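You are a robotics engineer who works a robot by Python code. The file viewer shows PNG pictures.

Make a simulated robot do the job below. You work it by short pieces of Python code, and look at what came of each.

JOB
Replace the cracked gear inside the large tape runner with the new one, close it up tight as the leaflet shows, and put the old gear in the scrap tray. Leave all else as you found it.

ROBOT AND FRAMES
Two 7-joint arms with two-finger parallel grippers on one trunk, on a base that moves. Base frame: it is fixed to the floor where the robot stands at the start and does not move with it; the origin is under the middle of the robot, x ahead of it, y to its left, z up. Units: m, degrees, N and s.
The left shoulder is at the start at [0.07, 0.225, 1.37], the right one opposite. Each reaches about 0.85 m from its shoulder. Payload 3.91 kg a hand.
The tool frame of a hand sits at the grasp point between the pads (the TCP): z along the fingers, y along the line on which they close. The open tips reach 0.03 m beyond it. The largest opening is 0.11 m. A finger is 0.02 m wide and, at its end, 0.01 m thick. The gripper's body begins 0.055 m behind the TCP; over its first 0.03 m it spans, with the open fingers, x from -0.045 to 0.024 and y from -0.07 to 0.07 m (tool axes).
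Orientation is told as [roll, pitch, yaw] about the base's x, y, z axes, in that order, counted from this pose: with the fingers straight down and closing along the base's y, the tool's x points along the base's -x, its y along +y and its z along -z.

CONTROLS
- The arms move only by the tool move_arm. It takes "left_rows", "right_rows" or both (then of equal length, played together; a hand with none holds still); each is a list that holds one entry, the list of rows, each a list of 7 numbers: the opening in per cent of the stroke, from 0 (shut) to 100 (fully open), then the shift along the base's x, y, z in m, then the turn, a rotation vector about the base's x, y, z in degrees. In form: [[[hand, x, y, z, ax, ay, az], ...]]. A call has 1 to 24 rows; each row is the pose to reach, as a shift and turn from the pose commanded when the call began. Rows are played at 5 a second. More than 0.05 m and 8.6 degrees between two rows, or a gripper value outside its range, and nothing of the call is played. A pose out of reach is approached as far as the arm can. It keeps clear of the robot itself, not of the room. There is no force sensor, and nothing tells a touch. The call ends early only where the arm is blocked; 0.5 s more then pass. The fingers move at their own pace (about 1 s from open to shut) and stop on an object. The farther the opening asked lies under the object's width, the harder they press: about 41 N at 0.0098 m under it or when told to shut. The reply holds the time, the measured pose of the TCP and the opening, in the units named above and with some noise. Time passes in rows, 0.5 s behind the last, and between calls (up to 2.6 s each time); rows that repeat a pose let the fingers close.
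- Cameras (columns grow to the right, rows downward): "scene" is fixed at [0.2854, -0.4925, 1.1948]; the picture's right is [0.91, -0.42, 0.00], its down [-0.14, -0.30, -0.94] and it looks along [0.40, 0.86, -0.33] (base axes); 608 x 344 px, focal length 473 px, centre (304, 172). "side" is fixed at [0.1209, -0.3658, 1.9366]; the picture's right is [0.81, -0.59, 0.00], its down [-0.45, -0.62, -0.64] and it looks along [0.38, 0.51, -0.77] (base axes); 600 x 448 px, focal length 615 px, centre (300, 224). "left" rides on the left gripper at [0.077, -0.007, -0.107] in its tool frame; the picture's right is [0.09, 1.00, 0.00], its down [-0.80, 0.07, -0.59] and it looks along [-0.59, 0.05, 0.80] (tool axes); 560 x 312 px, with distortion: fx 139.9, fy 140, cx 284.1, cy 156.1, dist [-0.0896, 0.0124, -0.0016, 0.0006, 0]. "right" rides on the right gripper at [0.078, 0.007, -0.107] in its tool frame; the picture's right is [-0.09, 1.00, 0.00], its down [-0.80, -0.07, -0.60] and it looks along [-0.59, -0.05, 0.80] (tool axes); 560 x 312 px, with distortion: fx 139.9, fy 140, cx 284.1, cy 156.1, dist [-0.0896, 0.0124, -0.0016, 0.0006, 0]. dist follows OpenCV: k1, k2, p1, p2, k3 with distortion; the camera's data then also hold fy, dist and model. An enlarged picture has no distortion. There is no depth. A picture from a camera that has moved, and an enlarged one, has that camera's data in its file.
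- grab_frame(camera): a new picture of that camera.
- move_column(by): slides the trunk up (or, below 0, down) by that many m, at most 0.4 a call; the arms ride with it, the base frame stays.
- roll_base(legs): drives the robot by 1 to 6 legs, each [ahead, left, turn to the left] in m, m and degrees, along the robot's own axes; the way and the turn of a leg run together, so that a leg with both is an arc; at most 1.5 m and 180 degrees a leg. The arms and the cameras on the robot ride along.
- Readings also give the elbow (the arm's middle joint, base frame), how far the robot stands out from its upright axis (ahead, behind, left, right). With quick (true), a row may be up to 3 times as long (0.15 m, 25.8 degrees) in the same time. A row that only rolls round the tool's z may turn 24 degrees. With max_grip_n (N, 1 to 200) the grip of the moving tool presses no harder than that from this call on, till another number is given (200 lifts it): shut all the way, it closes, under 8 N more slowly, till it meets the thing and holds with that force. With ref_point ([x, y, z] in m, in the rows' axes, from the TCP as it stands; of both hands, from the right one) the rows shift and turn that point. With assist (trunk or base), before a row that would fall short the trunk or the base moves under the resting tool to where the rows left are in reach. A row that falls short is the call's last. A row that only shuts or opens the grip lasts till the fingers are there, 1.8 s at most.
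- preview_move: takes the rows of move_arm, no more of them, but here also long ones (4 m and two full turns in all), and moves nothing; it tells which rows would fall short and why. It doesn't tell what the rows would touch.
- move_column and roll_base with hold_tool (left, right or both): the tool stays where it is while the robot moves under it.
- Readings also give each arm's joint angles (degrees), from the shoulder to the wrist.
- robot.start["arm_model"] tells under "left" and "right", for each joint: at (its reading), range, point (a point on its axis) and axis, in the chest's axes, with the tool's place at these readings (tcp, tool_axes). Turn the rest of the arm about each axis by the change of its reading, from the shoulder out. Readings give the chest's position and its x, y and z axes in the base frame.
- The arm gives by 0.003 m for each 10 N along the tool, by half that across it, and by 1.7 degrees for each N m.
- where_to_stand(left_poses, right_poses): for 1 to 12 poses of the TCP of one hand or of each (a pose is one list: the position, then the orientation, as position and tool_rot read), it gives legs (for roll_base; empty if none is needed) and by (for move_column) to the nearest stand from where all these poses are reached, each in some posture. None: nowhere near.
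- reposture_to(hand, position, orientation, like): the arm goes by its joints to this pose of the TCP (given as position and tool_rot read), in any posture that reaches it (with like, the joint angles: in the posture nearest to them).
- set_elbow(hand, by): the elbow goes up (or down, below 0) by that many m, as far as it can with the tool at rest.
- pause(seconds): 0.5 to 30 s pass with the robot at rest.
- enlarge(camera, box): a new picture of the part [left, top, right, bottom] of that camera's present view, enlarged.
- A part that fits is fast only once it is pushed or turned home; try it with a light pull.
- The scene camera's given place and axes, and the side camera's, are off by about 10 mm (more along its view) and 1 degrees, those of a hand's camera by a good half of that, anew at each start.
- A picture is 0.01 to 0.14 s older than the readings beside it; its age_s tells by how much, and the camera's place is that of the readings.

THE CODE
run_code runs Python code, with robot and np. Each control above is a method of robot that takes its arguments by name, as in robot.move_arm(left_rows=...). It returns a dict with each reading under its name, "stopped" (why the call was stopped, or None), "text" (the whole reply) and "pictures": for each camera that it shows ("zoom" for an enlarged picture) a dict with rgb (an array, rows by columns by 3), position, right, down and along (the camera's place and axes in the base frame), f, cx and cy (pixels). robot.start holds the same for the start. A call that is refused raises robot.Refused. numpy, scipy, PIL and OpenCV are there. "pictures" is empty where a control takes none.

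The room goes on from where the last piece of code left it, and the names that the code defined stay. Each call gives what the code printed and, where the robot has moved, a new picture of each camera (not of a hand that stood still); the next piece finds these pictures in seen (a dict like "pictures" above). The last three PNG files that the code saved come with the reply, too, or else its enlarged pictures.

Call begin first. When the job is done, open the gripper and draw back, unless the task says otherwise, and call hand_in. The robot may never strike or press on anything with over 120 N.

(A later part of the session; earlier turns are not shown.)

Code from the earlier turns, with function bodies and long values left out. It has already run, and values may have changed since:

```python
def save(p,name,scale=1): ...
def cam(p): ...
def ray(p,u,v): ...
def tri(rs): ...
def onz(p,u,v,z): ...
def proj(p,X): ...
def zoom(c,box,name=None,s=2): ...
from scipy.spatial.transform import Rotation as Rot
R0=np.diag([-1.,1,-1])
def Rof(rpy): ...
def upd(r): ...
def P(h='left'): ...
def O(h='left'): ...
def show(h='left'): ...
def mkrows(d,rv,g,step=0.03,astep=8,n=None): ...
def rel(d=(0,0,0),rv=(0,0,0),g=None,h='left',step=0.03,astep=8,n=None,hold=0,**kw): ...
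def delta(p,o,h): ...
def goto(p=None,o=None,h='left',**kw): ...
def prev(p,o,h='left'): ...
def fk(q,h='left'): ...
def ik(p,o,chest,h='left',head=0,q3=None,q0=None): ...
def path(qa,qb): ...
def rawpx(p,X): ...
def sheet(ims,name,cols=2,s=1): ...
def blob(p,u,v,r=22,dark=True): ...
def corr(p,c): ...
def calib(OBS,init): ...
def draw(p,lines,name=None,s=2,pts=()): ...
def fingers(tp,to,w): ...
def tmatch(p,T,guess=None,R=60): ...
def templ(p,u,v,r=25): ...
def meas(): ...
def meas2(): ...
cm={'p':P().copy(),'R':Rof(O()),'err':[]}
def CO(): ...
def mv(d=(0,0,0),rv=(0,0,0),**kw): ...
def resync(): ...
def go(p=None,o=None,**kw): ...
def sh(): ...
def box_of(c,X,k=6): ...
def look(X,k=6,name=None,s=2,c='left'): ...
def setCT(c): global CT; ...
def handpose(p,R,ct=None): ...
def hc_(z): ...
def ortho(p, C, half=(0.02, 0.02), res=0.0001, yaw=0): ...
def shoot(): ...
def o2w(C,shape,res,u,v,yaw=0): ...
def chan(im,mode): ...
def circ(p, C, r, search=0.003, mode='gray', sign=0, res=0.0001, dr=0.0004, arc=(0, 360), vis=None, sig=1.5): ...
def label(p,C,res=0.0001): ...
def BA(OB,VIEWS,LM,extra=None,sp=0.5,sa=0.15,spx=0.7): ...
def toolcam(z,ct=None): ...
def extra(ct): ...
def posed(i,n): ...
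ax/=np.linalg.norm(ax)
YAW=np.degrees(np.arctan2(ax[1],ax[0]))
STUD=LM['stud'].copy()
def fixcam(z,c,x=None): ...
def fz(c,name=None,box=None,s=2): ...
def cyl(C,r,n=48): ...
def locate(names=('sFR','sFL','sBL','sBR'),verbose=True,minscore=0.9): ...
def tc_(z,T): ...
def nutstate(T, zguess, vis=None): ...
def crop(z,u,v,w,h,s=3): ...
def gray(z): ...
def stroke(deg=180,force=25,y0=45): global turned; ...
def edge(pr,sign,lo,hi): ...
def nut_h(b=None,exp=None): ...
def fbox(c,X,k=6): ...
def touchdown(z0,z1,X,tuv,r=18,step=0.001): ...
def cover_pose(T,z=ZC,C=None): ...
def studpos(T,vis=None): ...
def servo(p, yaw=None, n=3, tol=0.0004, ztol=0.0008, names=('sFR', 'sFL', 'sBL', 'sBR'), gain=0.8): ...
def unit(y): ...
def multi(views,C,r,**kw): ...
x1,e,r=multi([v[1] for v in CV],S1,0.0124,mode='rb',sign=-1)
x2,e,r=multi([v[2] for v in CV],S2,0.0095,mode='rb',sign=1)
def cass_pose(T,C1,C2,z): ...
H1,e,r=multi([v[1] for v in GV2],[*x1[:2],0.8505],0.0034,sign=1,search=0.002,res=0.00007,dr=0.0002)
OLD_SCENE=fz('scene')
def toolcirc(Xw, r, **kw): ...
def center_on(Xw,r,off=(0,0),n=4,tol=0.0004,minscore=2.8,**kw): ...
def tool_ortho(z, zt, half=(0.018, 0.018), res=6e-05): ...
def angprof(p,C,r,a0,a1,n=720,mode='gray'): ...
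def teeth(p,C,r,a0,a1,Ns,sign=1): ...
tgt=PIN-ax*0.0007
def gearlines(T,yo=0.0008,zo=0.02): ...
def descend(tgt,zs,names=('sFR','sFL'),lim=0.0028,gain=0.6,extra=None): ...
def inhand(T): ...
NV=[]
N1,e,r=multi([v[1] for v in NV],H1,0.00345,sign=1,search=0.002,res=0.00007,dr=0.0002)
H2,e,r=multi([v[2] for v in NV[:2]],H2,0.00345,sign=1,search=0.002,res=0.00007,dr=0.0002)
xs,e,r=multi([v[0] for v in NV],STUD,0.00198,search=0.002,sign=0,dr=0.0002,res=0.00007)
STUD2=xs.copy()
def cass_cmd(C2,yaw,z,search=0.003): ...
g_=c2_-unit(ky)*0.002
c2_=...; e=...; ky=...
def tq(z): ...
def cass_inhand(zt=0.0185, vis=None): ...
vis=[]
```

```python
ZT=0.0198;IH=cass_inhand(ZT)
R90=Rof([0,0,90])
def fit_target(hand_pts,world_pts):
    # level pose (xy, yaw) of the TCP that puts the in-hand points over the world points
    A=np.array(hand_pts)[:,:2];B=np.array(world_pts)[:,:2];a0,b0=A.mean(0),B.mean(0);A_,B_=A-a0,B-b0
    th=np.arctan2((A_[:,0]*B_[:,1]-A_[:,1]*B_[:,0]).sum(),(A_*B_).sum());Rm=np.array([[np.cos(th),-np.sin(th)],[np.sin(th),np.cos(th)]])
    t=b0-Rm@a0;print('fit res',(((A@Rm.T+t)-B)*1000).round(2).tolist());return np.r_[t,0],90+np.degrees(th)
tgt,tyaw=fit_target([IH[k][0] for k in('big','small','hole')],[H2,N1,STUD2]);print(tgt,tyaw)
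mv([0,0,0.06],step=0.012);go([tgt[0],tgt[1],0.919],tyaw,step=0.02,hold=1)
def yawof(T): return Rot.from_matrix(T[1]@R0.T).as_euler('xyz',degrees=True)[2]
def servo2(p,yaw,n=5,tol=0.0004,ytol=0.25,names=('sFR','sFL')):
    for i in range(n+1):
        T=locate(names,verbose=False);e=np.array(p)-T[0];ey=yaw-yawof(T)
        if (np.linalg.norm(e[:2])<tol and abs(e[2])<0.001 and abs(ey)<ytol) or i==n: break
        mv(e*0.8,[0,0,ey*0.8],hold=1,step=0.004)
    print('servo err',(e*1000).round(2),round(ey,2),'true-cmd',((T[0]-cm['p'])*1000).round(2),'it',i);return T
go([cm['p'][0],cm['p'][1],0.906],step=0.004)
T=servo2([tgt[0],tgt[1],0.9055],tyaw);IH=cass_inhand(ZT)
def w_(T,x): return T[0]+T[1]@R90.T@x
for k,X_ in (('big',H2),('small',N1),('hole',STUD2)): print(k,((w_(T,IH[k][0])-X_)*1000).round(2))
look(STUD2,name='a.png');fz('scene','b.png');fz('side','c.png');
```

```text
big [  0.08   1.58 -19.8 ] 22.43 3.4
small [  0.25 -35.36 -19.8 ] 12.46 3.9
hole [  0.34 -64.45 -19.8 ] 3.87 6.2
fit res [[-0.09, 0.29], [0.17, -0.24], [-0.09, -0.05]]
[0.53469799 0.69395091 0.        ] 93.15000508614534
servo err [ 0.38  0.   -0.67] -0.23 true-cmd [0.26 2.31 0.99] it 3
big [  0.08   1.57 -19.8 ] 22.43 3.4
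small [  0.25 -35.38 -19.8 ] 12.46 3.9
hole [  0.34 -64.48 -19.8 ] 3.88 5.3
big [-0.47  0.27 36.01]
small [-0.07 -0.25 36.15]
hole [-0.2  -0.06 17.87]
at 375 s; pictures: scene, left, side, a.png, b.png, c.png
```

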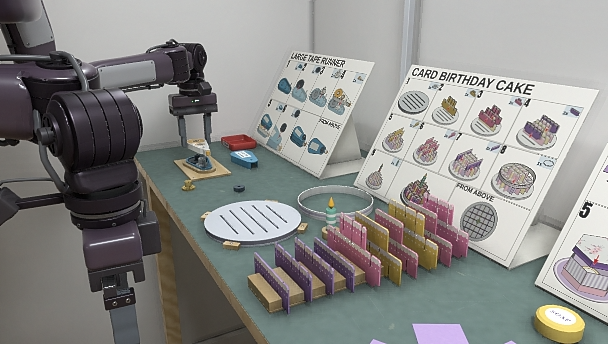

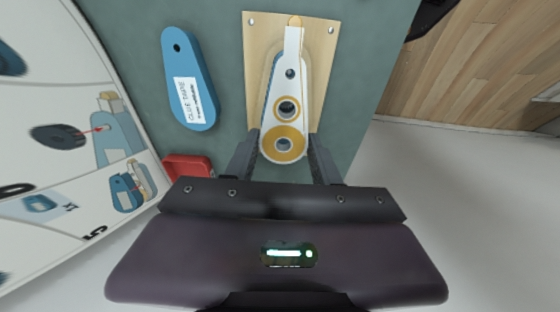

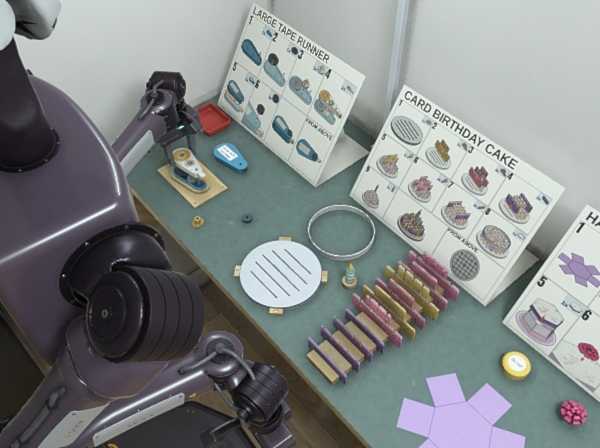

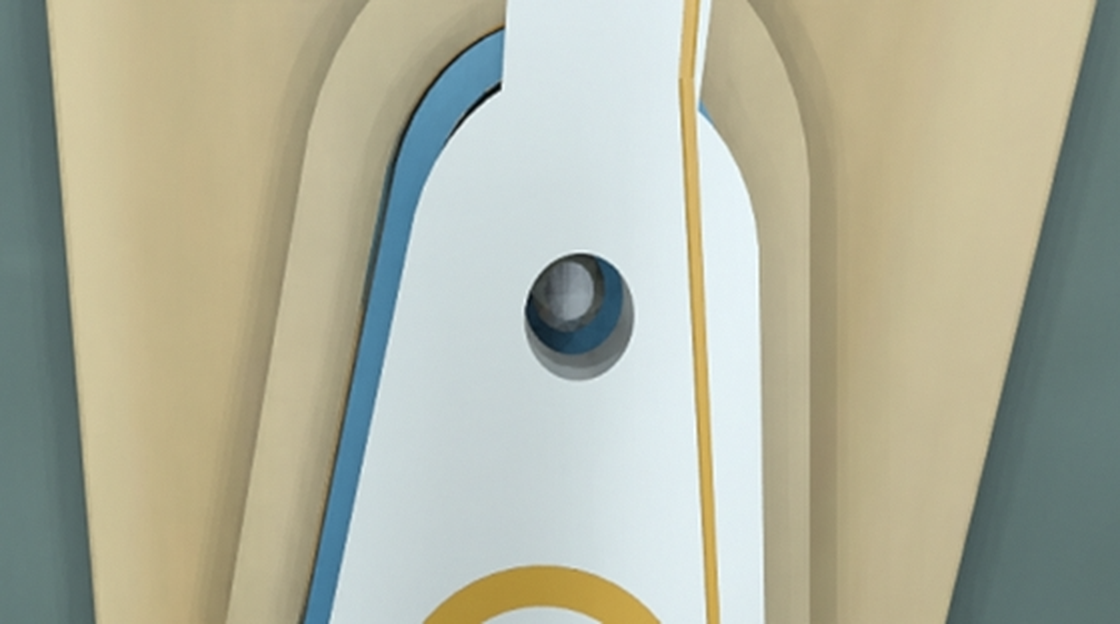

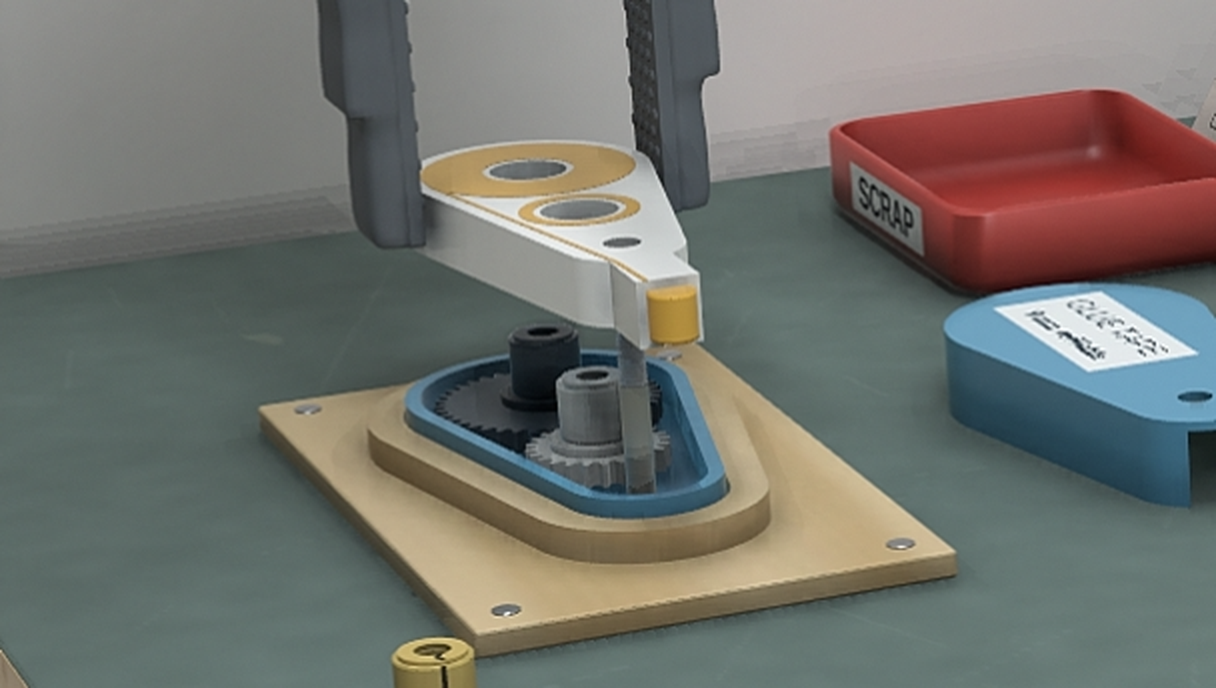

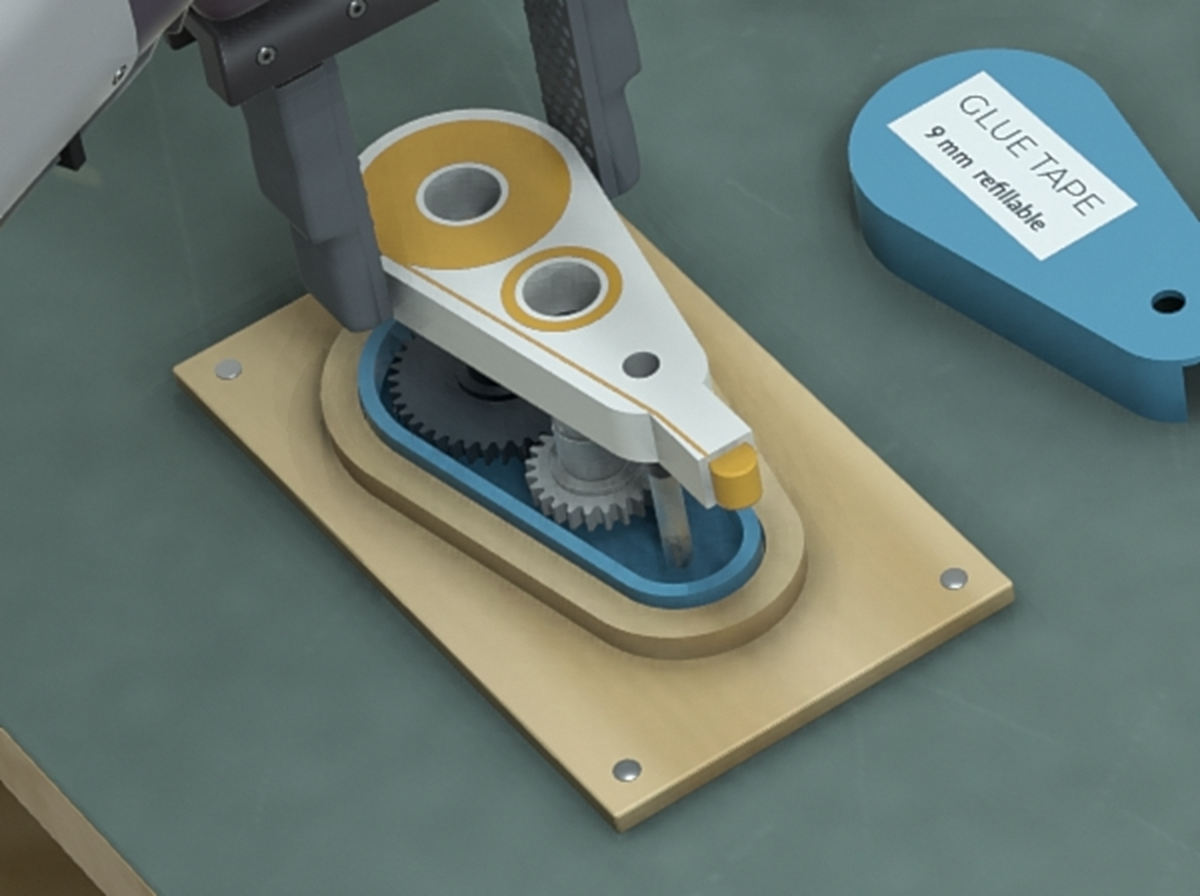

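```python
def ih_small(T):
    z=look(cm['p']+cm['R']@np.array([0.035,0,ZT]));x,r,s=circ(tq(z),[0,-0.0354,-ZT],0.01245,search=0.0015,mode='rb',sign=-1,dr=0.0002);return (x[:2]*1000).round(2),round(r*1000,2),round(yawof(T)-tyaw,2)
T,ims=descend(tgt,[0.9025,0.9005,0.898,0.894,0.889,0.8855],extra=ih_small)
sheet([crop(i,290,170,110,85,2.4) for i in ims],'a.png',cols=3);look(STUD2+ax*0.02,k=4,name='b.png');
```

```text
cmd z 0.9025 true z 0.9034 xy err [-0.01  0.42] read-cmd [-0.4  1.7 -0.3 -0.1  0.2  0. ] (array([  0.25, -35.38]), np.float64(12.45), np.float64(0.24))
cmd z 0.9005 true z 0.9021 xy err [ 0.12 -0.81] read-cmd [-1.1 -0.2  0.5 -0.1  0.2  0. ] (array([  0.25, -35.38]), np.float64(12.45), np.float64(0.26))
cmd z 0.8980 true z 0.8990 xy err [-0.17 -0.48] read-cmd [-0.3 -0.2 -0.1 -0.1  0.2  0. ] (array([  0.25, -35.38]), np.float64(12.45), np.float64(0.22))
cmd z 0.8940 true z 0.8955 xy err [-0.2  -1.13] read-cmd [ 0.6 -0.2  1.5 -0.1  0.1  0. ] (array([  0.25, -35.38]), np.float64(12.45), np.float64(0.22))
cmd z 0.8890 true z 0.8901 xy err [0.36 0.7 ] read-cmd [-0.2  0.4 -0.3 -0.1  0.2  0. ] (array([  0.25, -35.38]), np.float64(12.45), np.float64(0.25))
cmd z 0.8855 true z 0.8868 xy err [-0.25 -0.05] read-cmd [-0.  -0.7  0.8 -0.1  0.2  0. ] (array([  0.25, -35.31]), np.float64(12.46), np.float64(0.22))
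at 382 s; pictures: scene, left, side, a.png, b.png
```

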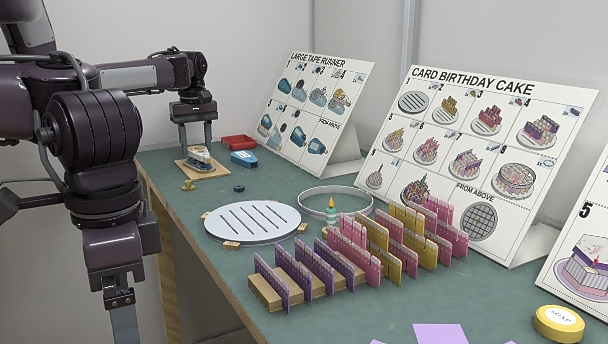

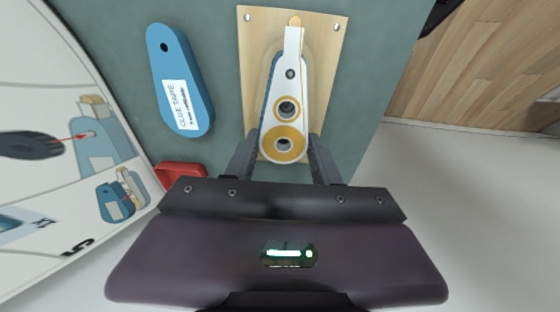

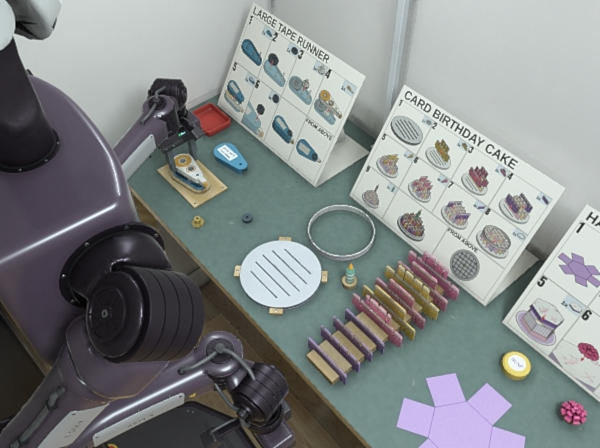

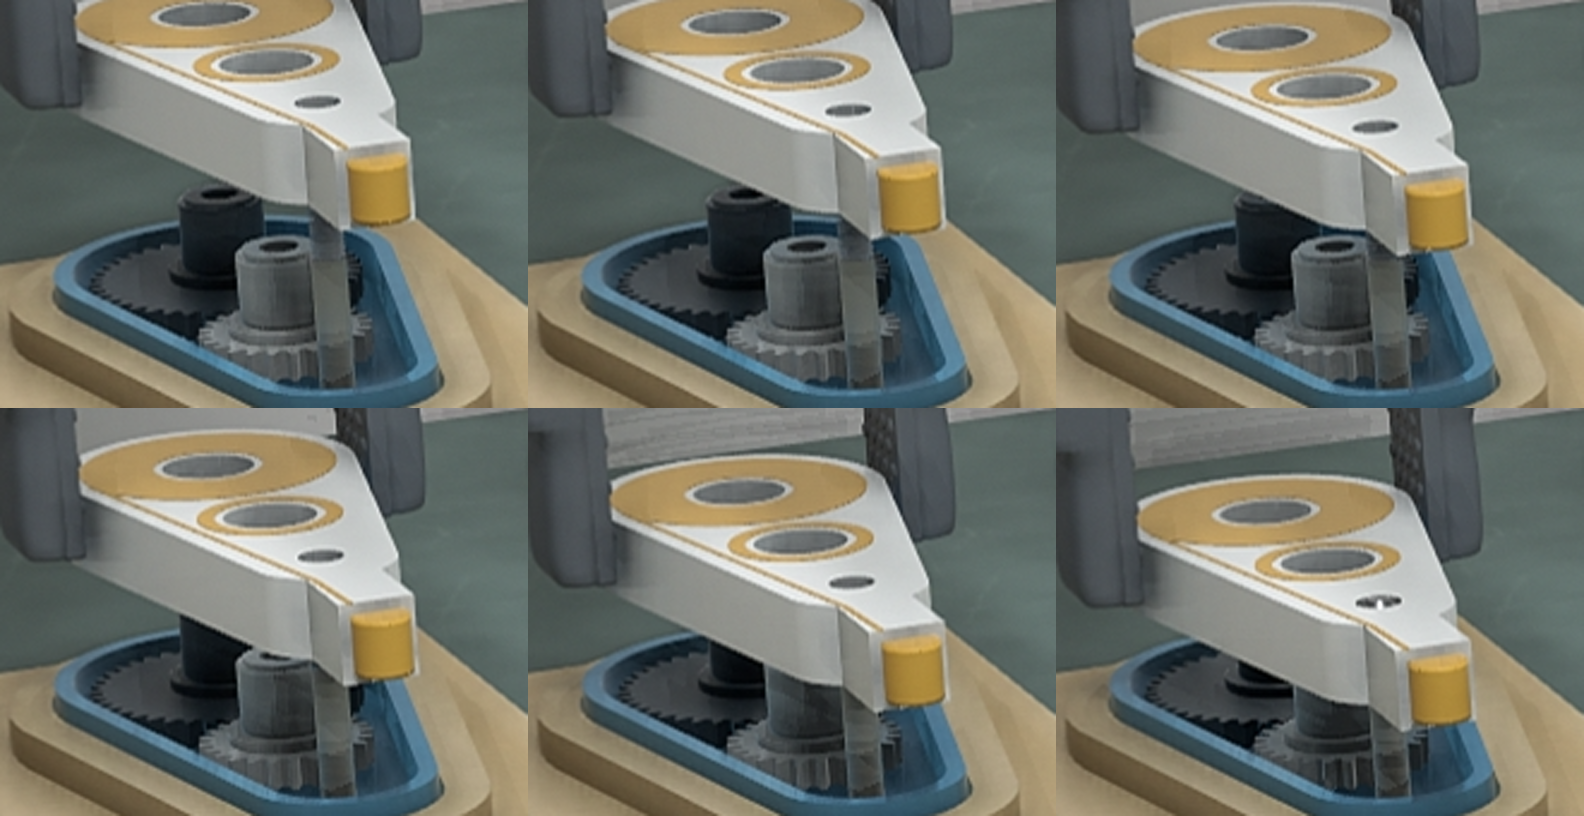

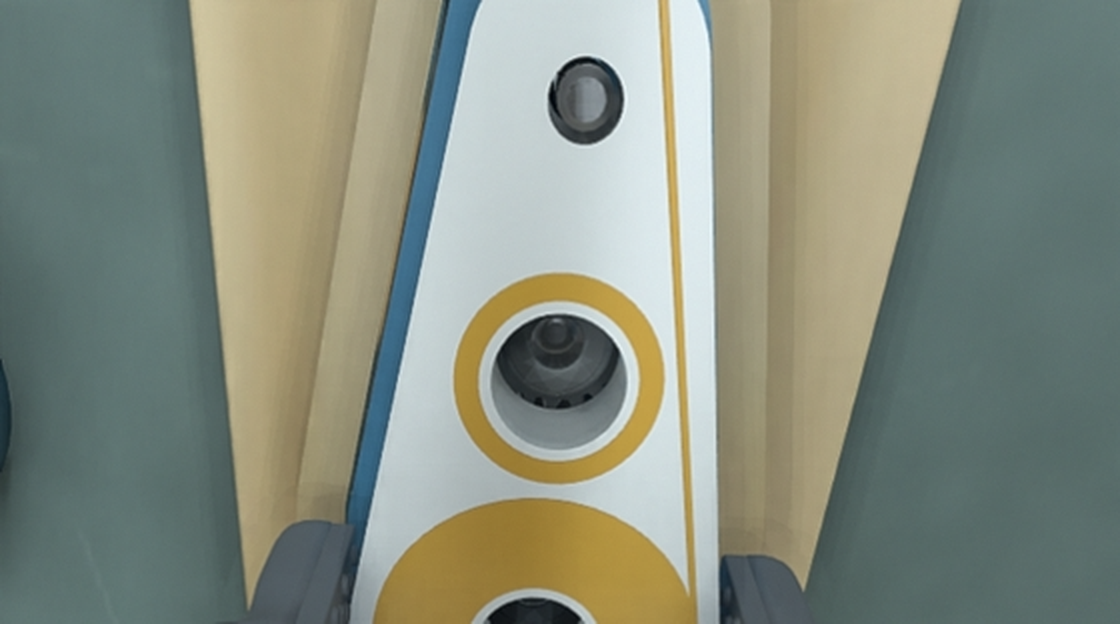

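```python
T,ims=descend(tgt,[0.8835,0.8815,0.8795,0.876,0.8725,0.870,0.8685],extra=ih_small,gain=0.5)
sheet([crop(i,290,190,110,85,2.4) for i in ims[-6:]],'a.png',cols=3);look(STUD2+ax*0.03,k=4,name='b.png');
```

```text
cmd z 0.8835 true z 0.8844 xy err [-0.38  0.15] read-cmd [-0.6 -0.7 -0.3 -0.1  0.1  0. ] (array([  0.25, -35.31]), np.float64(12.46), np.float64(0.25))
cmd z 0.8815 true z 0.8824 xy err [-0.21 -0.24] read-cmd [-0.3  0.4  0.2 -0.1  0.2  0. ] (array([  0.25, -35.31]), np.float64(12.47), np.float64(0.22))
cmd z 0.8795 true z 0.8798 xy err [-0.07  0.05] read-cmd [-0.   0.3 -1.2 -0.1  0.2  0. ] (array([  0.25, -35.31]), np.float64(12.46), np.float64(0.24))
cmd z 0.8760 true z 0.8776 xy err [ 0.74 -0.08] read-cmd [ 0.1 -0.1  1.2 -0.1  0.1  0. ] (array([  0.25, -35.31]), np.float64(12.46), np.float64(0.22))
cmd z 0.8725 true z 0.8739 xy err [-0.43 -0.37] read-cmd [-0.3 -0.6  1.5 -0.1  0.1  0. ] (array([  0.25, -35.31]), np.float64(12.46), np.float64(0.22))
cmd z 0.8700 true z 0.8709 xy err [-0.44  0.97] read-cmd [-0.5  0.4 -1.6 -0.1  0.2  0. ] (array([  0.25, -35.33]), np.float64(12.46), np.float64(0.22))
cmd z 0.8685 true z 0.8707 xy err [-0.5   0.45] read-cmd [-1.2  0.4 -0.1  0.1 -0.1  0. ] (array([  0.25, -35.33]), np.float64(12.46), np.float64(0.18))
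at 389 s; pictures: scene, left, side, a.png, b.png
```

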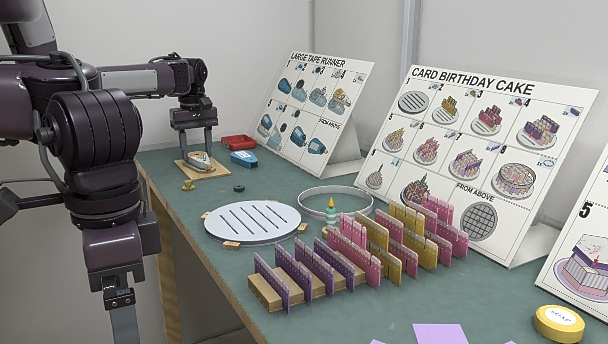

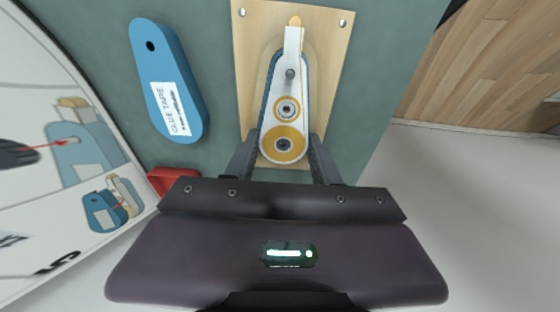

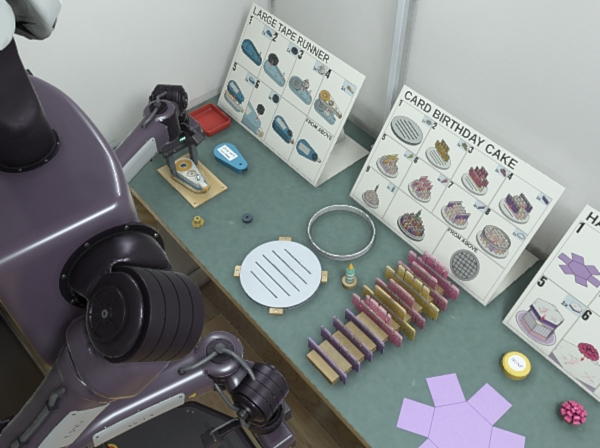

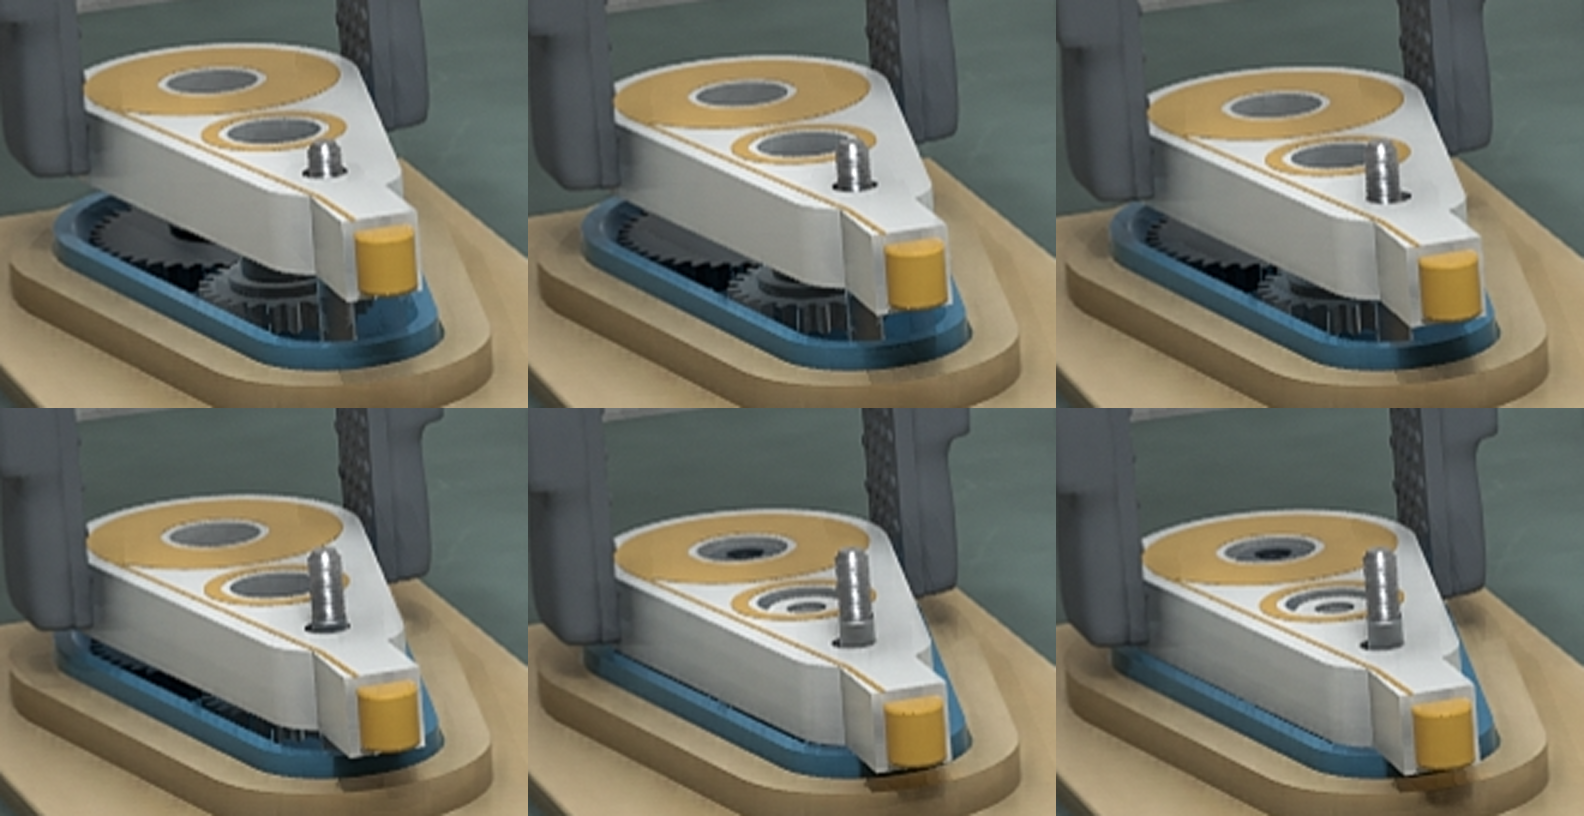

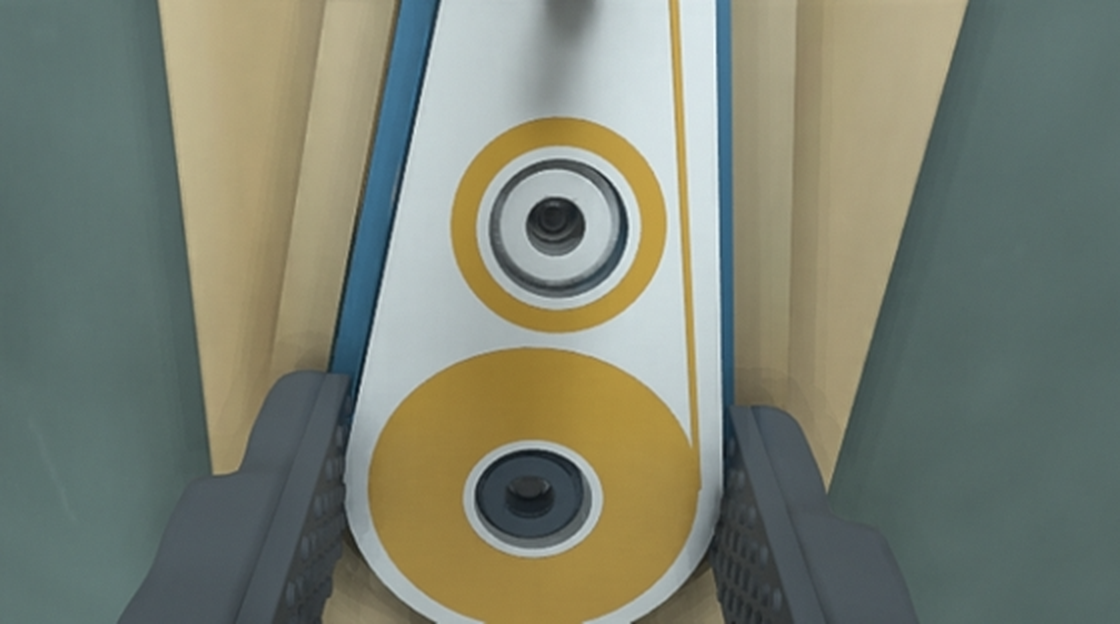

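```python
T,ims=descend(tgt,[0.8675],extra=ih_small,gain=0.3)
mv([0,0,0.0015]);mv(g=62,hold=1);mv([0,0,0.045],step=0.008)
KV=[]
for dy,z,o in ((0.10,0.915,YAW),(0.03,0.915,YAW),(0.035,0.915,YAW+80)):
    p=STUD+ax*dy;go([p[0],p[1],z],o,g=80,hold=1);T=locate()
    KV.append([tc_(look(np.array([*(STUD+ax*s)[:2],zz]),k=k),T) for s,zz,k in ((0,0.8685,6),(0.029,0.851,6),(0.066,0.851,6),(0.066,0.84,4))])
k1,e,r=multi([v[1] for v in KV],x1,0.0124,mode='rb',sign=-1);print('small spool',k1,e,r,'was',x1)
k2,e,r=multi([v[2] for v in KV],x2,0.0095,mode='rb',sign=1);print('big spool',k2,e,r,'was',x2)
STUD3,e,r=multi([v[0] for v in KV],STUD,0.00198,search=0.002,sign=0,dr=0.0002,res=0.00007);print('stud',STUD3,e,r)
vis=[];bb=circ(KV[0][3],[*x2[:2],0.837],0.0295,search=0.002,mode='rb',sign=1,arc=(-20,200),vis=vis,res=0.00012);print('base rim',bb)
sheet(vis,'a.png');fz('scene','b.png');
```

```text
cmd z 0.8675 true z 0.8706 xy err [-0.74  0.25] read-cmd [-2.4 -0.1  1.5  0.2  0.   0. ] (array([  0.24, -35.33]), np.float64(12.46), np.float64(0.22))
blocked?
true-cmd [ 0.75 -0.08  0.07 -0.   -0.   -0.01] {'sFR': np.float64(0.0), 'sFL': np.float64(0.5), 'sBL': np.float64(2.14), 'sBR': np.float64(2.45)} res 0.0
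true-cmd [-0.42  2.19 -0.27  0.14 -0.08 -0.09] {'sFR': np.float64(2.38), 'sFL': np.float64(2.24), 'sBL': np.float64(2.03), 'sBR': np.float64(2.26)} res 1.2
true-cmd [ 0.08  0.62  0.39 -0.   -0.   -0.04] {'sFR': np.float64(2.27), 'sFL': np.float64(0.85), 'sBL': np.float64(0.99), 'sBR': np.float64(2.53)} res 0.1
small spool [0.53663442 0.65851324 0.85172746] [0.23 0.16 0.15] [12.38 12.35 12.39] was [0.5367642  0.65898152 0.85181951]
big spool [0.53414455 0.69547869 0.85156354] [0.13 0.12 0.14] [9.56 9.56 9.57] was [0.53454921 0.69601347 0.85147081]
stud [0.53908592 0.62993042 0.8690125 ] [0.31 0.21 0.19] [2.01 1.95 2.01]
base rim (array([0.53441099, 0.6974565 , 0.837     ]), np.float64(0.029806484820975504), np.float64(1.9252970087111005))
at 398 s; pictures: scene, left, side, a.png, b.png
```

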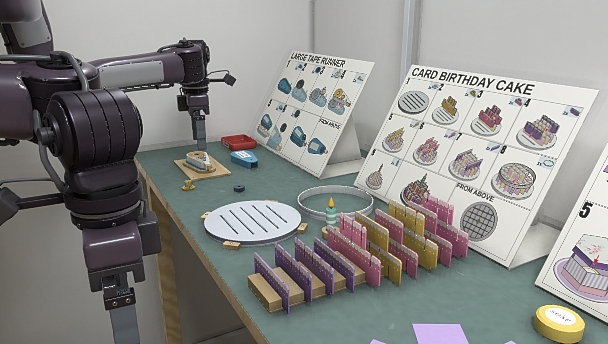

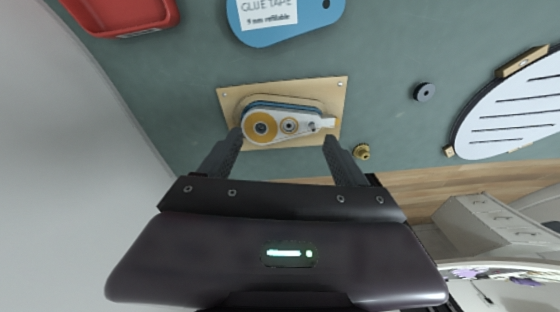

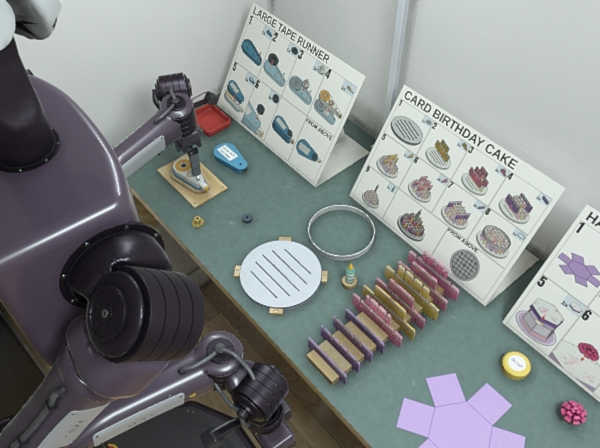

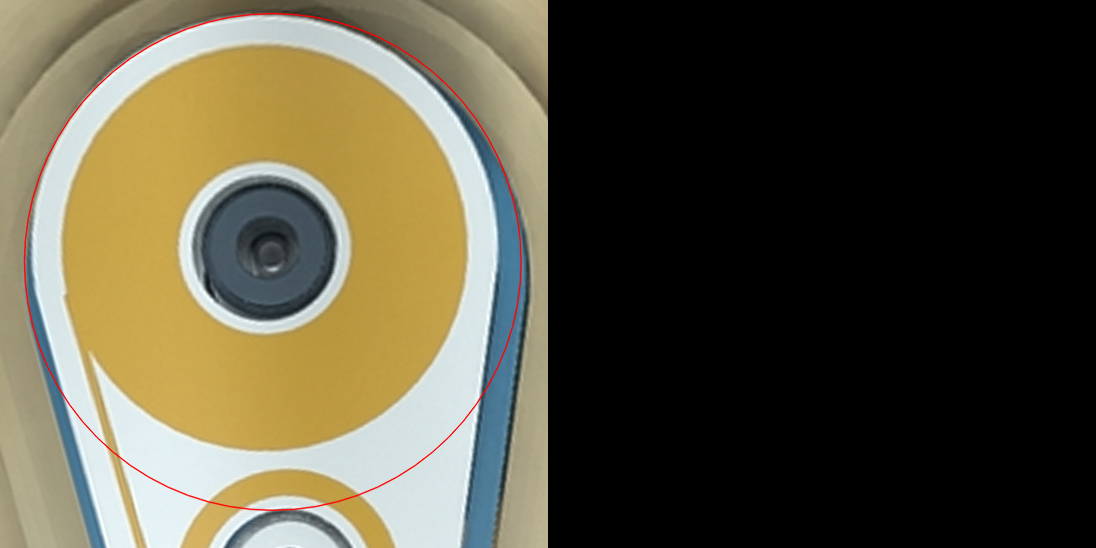

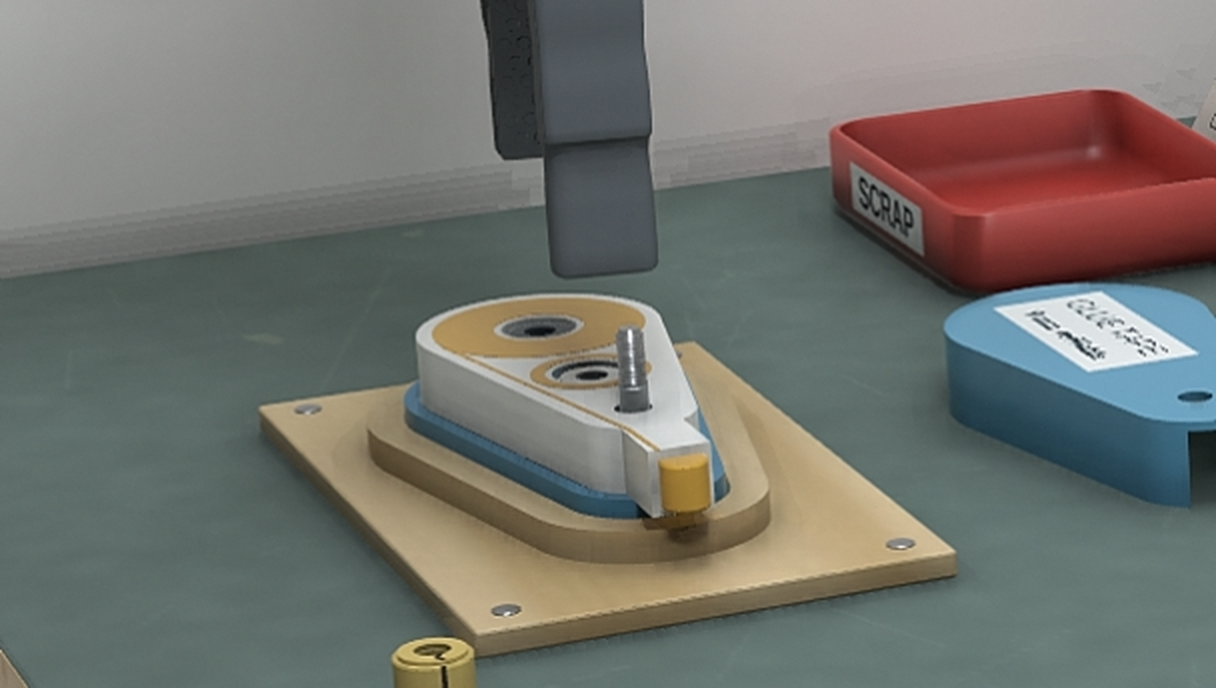

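```python
go([0.60,0.675,0.915],94.3,g=68);go([0.652,0.685,0.905],step=0.02);go([0.652,0.685,0.882],step=0.01,hold=1)
def cover_cmd(Cl,z):
    Tq=(cm['p'],cm['R']);C=np.array([Cl[0],Cl[1],z]);L=label(tc_(look(C,k=4),Tq),C)
    a_=L['l3']+L['l4']-L['l1']-L['l2'];a_/=np.linalg.norm(a_);ce=sum(L.values())/4;ln=(np.linalg.norm(L['l3']-L['l2'])+np.linalg.norm(L['l4']-L['l1']))/2;wd=np.linalg.norm(L['l1']-L['l2'])
    y=np.degrees(np.arctan2(a_[1],a_[0]));print('label',(ce*1000).round(2),round(y,2),round(ln*1000,2),round(wd*1000,2));assert abs(ln-0.056)<0.002 and abs(wd-0.026)<0.001
    return ce,y
ce,cy_=cover_cmd([0.6526,0.677],0.840)
g_=ce+unit(cy_)*0.008;go([g_[0],g_[1],0.8545],cy_,step=0.005,hold=1)
for i in range(3):
    ce,cy_=cover_cmd(ce,0.840);e=ce+unit(cy_)*0.008-cm['p'];e[2]=0
    if abs(e[0])<0.0005 and abs(e[1])<0.001: break
    mv(e*0.8,hold=1)
sh();look(ce,k=3,name='a.png');fz('scene','b.png',fbox('scene',ce));
```

```text
label [651.3  677.87 840.  ] 94.27 56.1 26.04
label [652.13 677.96 840.  ] 94.26 55.8 26.0
label [652.02 677.89 840.  ] 94.26 56.07 26.08
t=404.1 cmd=[651.4 685.9 854.5] [ 0.   0.  94.3] read-cmd=[-0.5 -1.  -1.2 -0.   0.1  0. ] w=0.0746 q=[26.6, 10.3, 23.6, 53.5, 13.4, -81.5, 55.8] chz=1.3705
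at 404 s; pictures: scene, left, side, a.png, b.png
```

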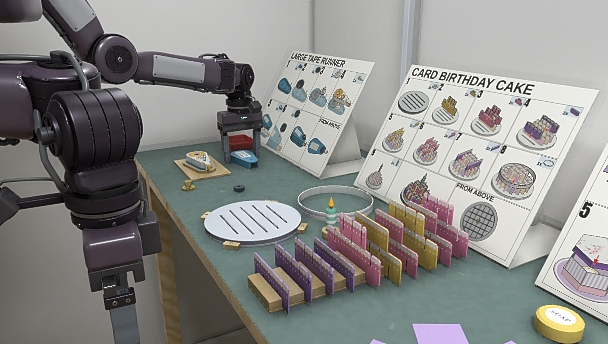

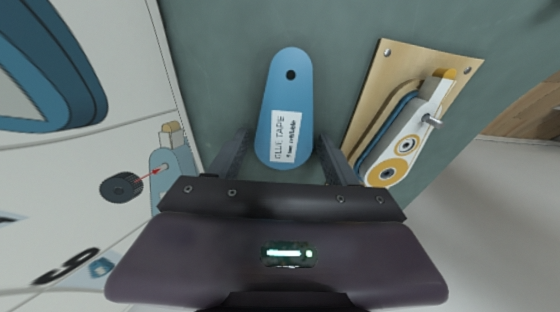

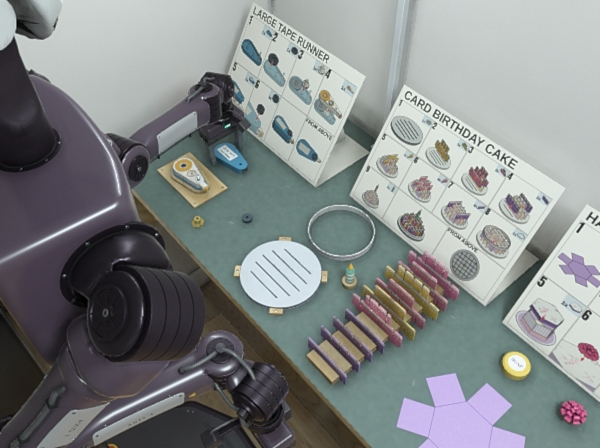

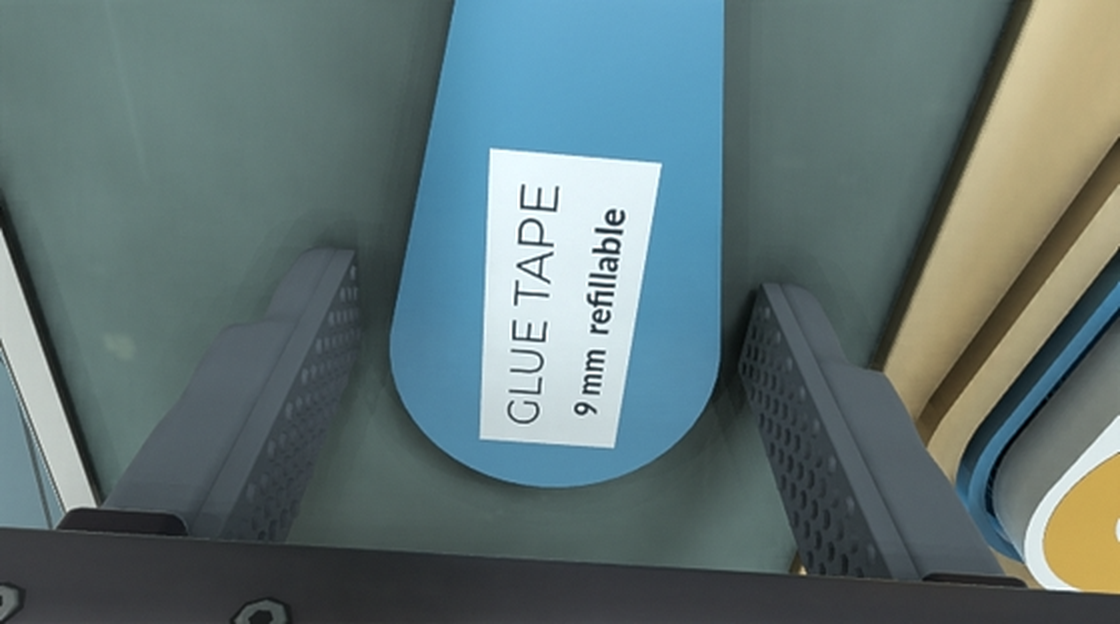

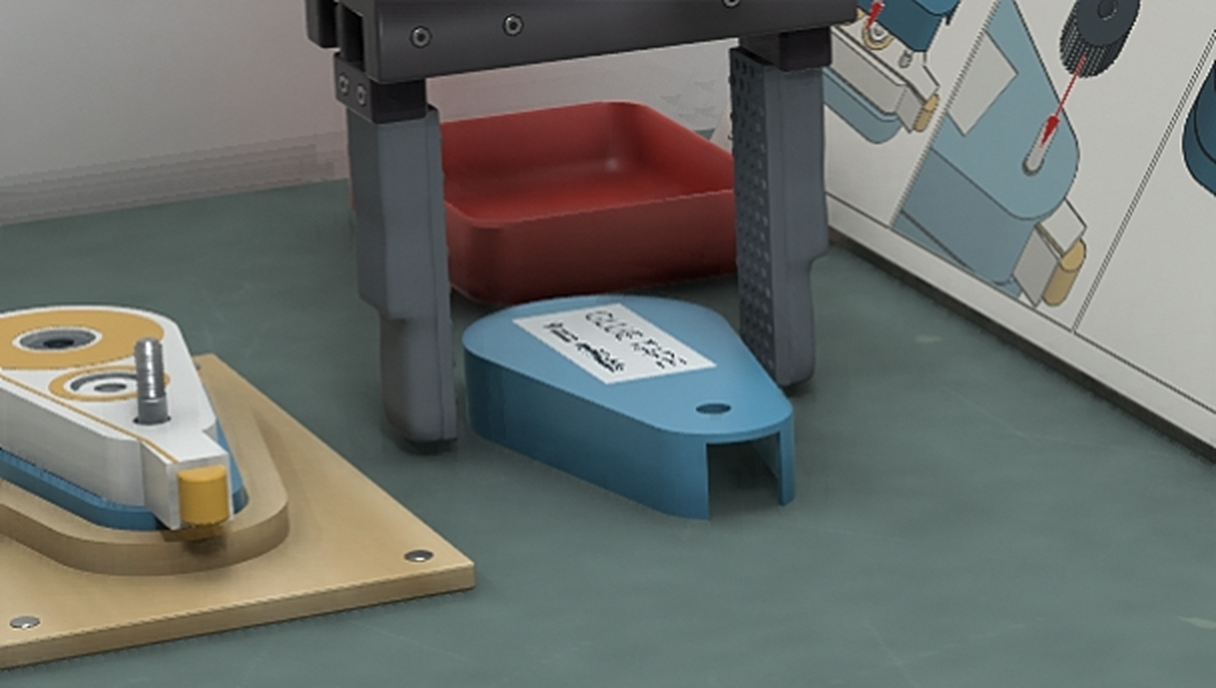

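```python
mv(g=0,max_grip_n=20,hold=3);sh();mv([0,0,0.006],n=3,hold=1)
def cov_inhand(zt,verbose=True):
    z=look(cm['p']+cm['R']@np.array([0.008,0,zt]),k=4);L=label(tq(z),np.array([0,-0.008,-zt]))
    ln=(np.linalg.norm(L['l3']-L['l2'])+np.linalg.norm(L['l4']-L['l1']))/2;ce=sum(L.values())/4
    z=look(cm['p']+cm['R']@np.array([0.064,0,zt]));h=circ(tq(z),[0,-0.064,-zt],0.0037,search=0.003,dr=0.0005,sign=1,mode='gray')
    if verbose: print('len',round(ln*1000,2),'centre',(ce*1000).round(2),'hole',(h[0]*1000).round(2),round(h[1]*1000,2),round(h[2],1),'dist',round(np.linalg.norm(ce-h[0])*1000,2))
    return ce,h[0],ln
ZT=0.0145;ce,hh,ln=cov_inhand(ZT);ZT+=(0.05603/ln-1)*(0.104+ZT);print(ZT);ce,hh,ln=cov_inhand(ZT)
bigc=ce+(ce-hh)/np.linalg.norm(ce-hh)*0.010
STUD3=np.array([0.5390,0.6298,0.8685]);BIGP=np.array([0.5345,0.6956,0.85])
tgt,tyaw=fit_target([bigc,hh],[BIGP,STUD3]);print(tgt,tyaw)
mv([0,0,0.06],step=0.012);go([tgt[0],tgt[1]-0.001,0.918],tyaw,step=0.02,hold=1)
go([cm['p'][0],cm['p'][1],0.905],step=0.004)
T=servo2([tgt[0],tgt[1],0.905],tyaw);cov_inhand(ZT)
look(STUD3,name='a.png');fz('scene','b.png');
```

```text
t=406.1 cmd=[651.4 685.9 854.5] [ 0.   0.  94.3] read-cmd=[ 0.4 -2.  -0.7 -0.1  0.2  0. ] w=0.0585 q=[27.0, 10.5, 23.6, 53.0, 13.3, -81.6, 55.8] chz=1.3705
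len 55.9 centre [  0.04  -8.25 -14.5 ] hole [  0.   -64.23 -14.5 ] 3.72 4.8 dist 55.98
0.014775524302140686
len 56.0 centre [  0.02  -8.1  -14.78] hole [-1.000e-02 -6.421e+01 -1.478e+01] 3.73 4.9 dist 56.11
fit res [[-0.01, 0.08], [0.01, -0.08]]
[0.53460017 0.69378005 0.        ] 93.93978439257808
servo err [ 0.29 -0.21 -0.7 ] 0.13 true-cmd [-0.29  1.21  0.7 ] it 0
len 56.0 centre [  0.    -8.1  -14.78] hole [ -0.07 -64.23 -14.78] 3.75 3.1 dist 56.13
at 412 s; pictures: scene, left, side, a.png, b.png
```

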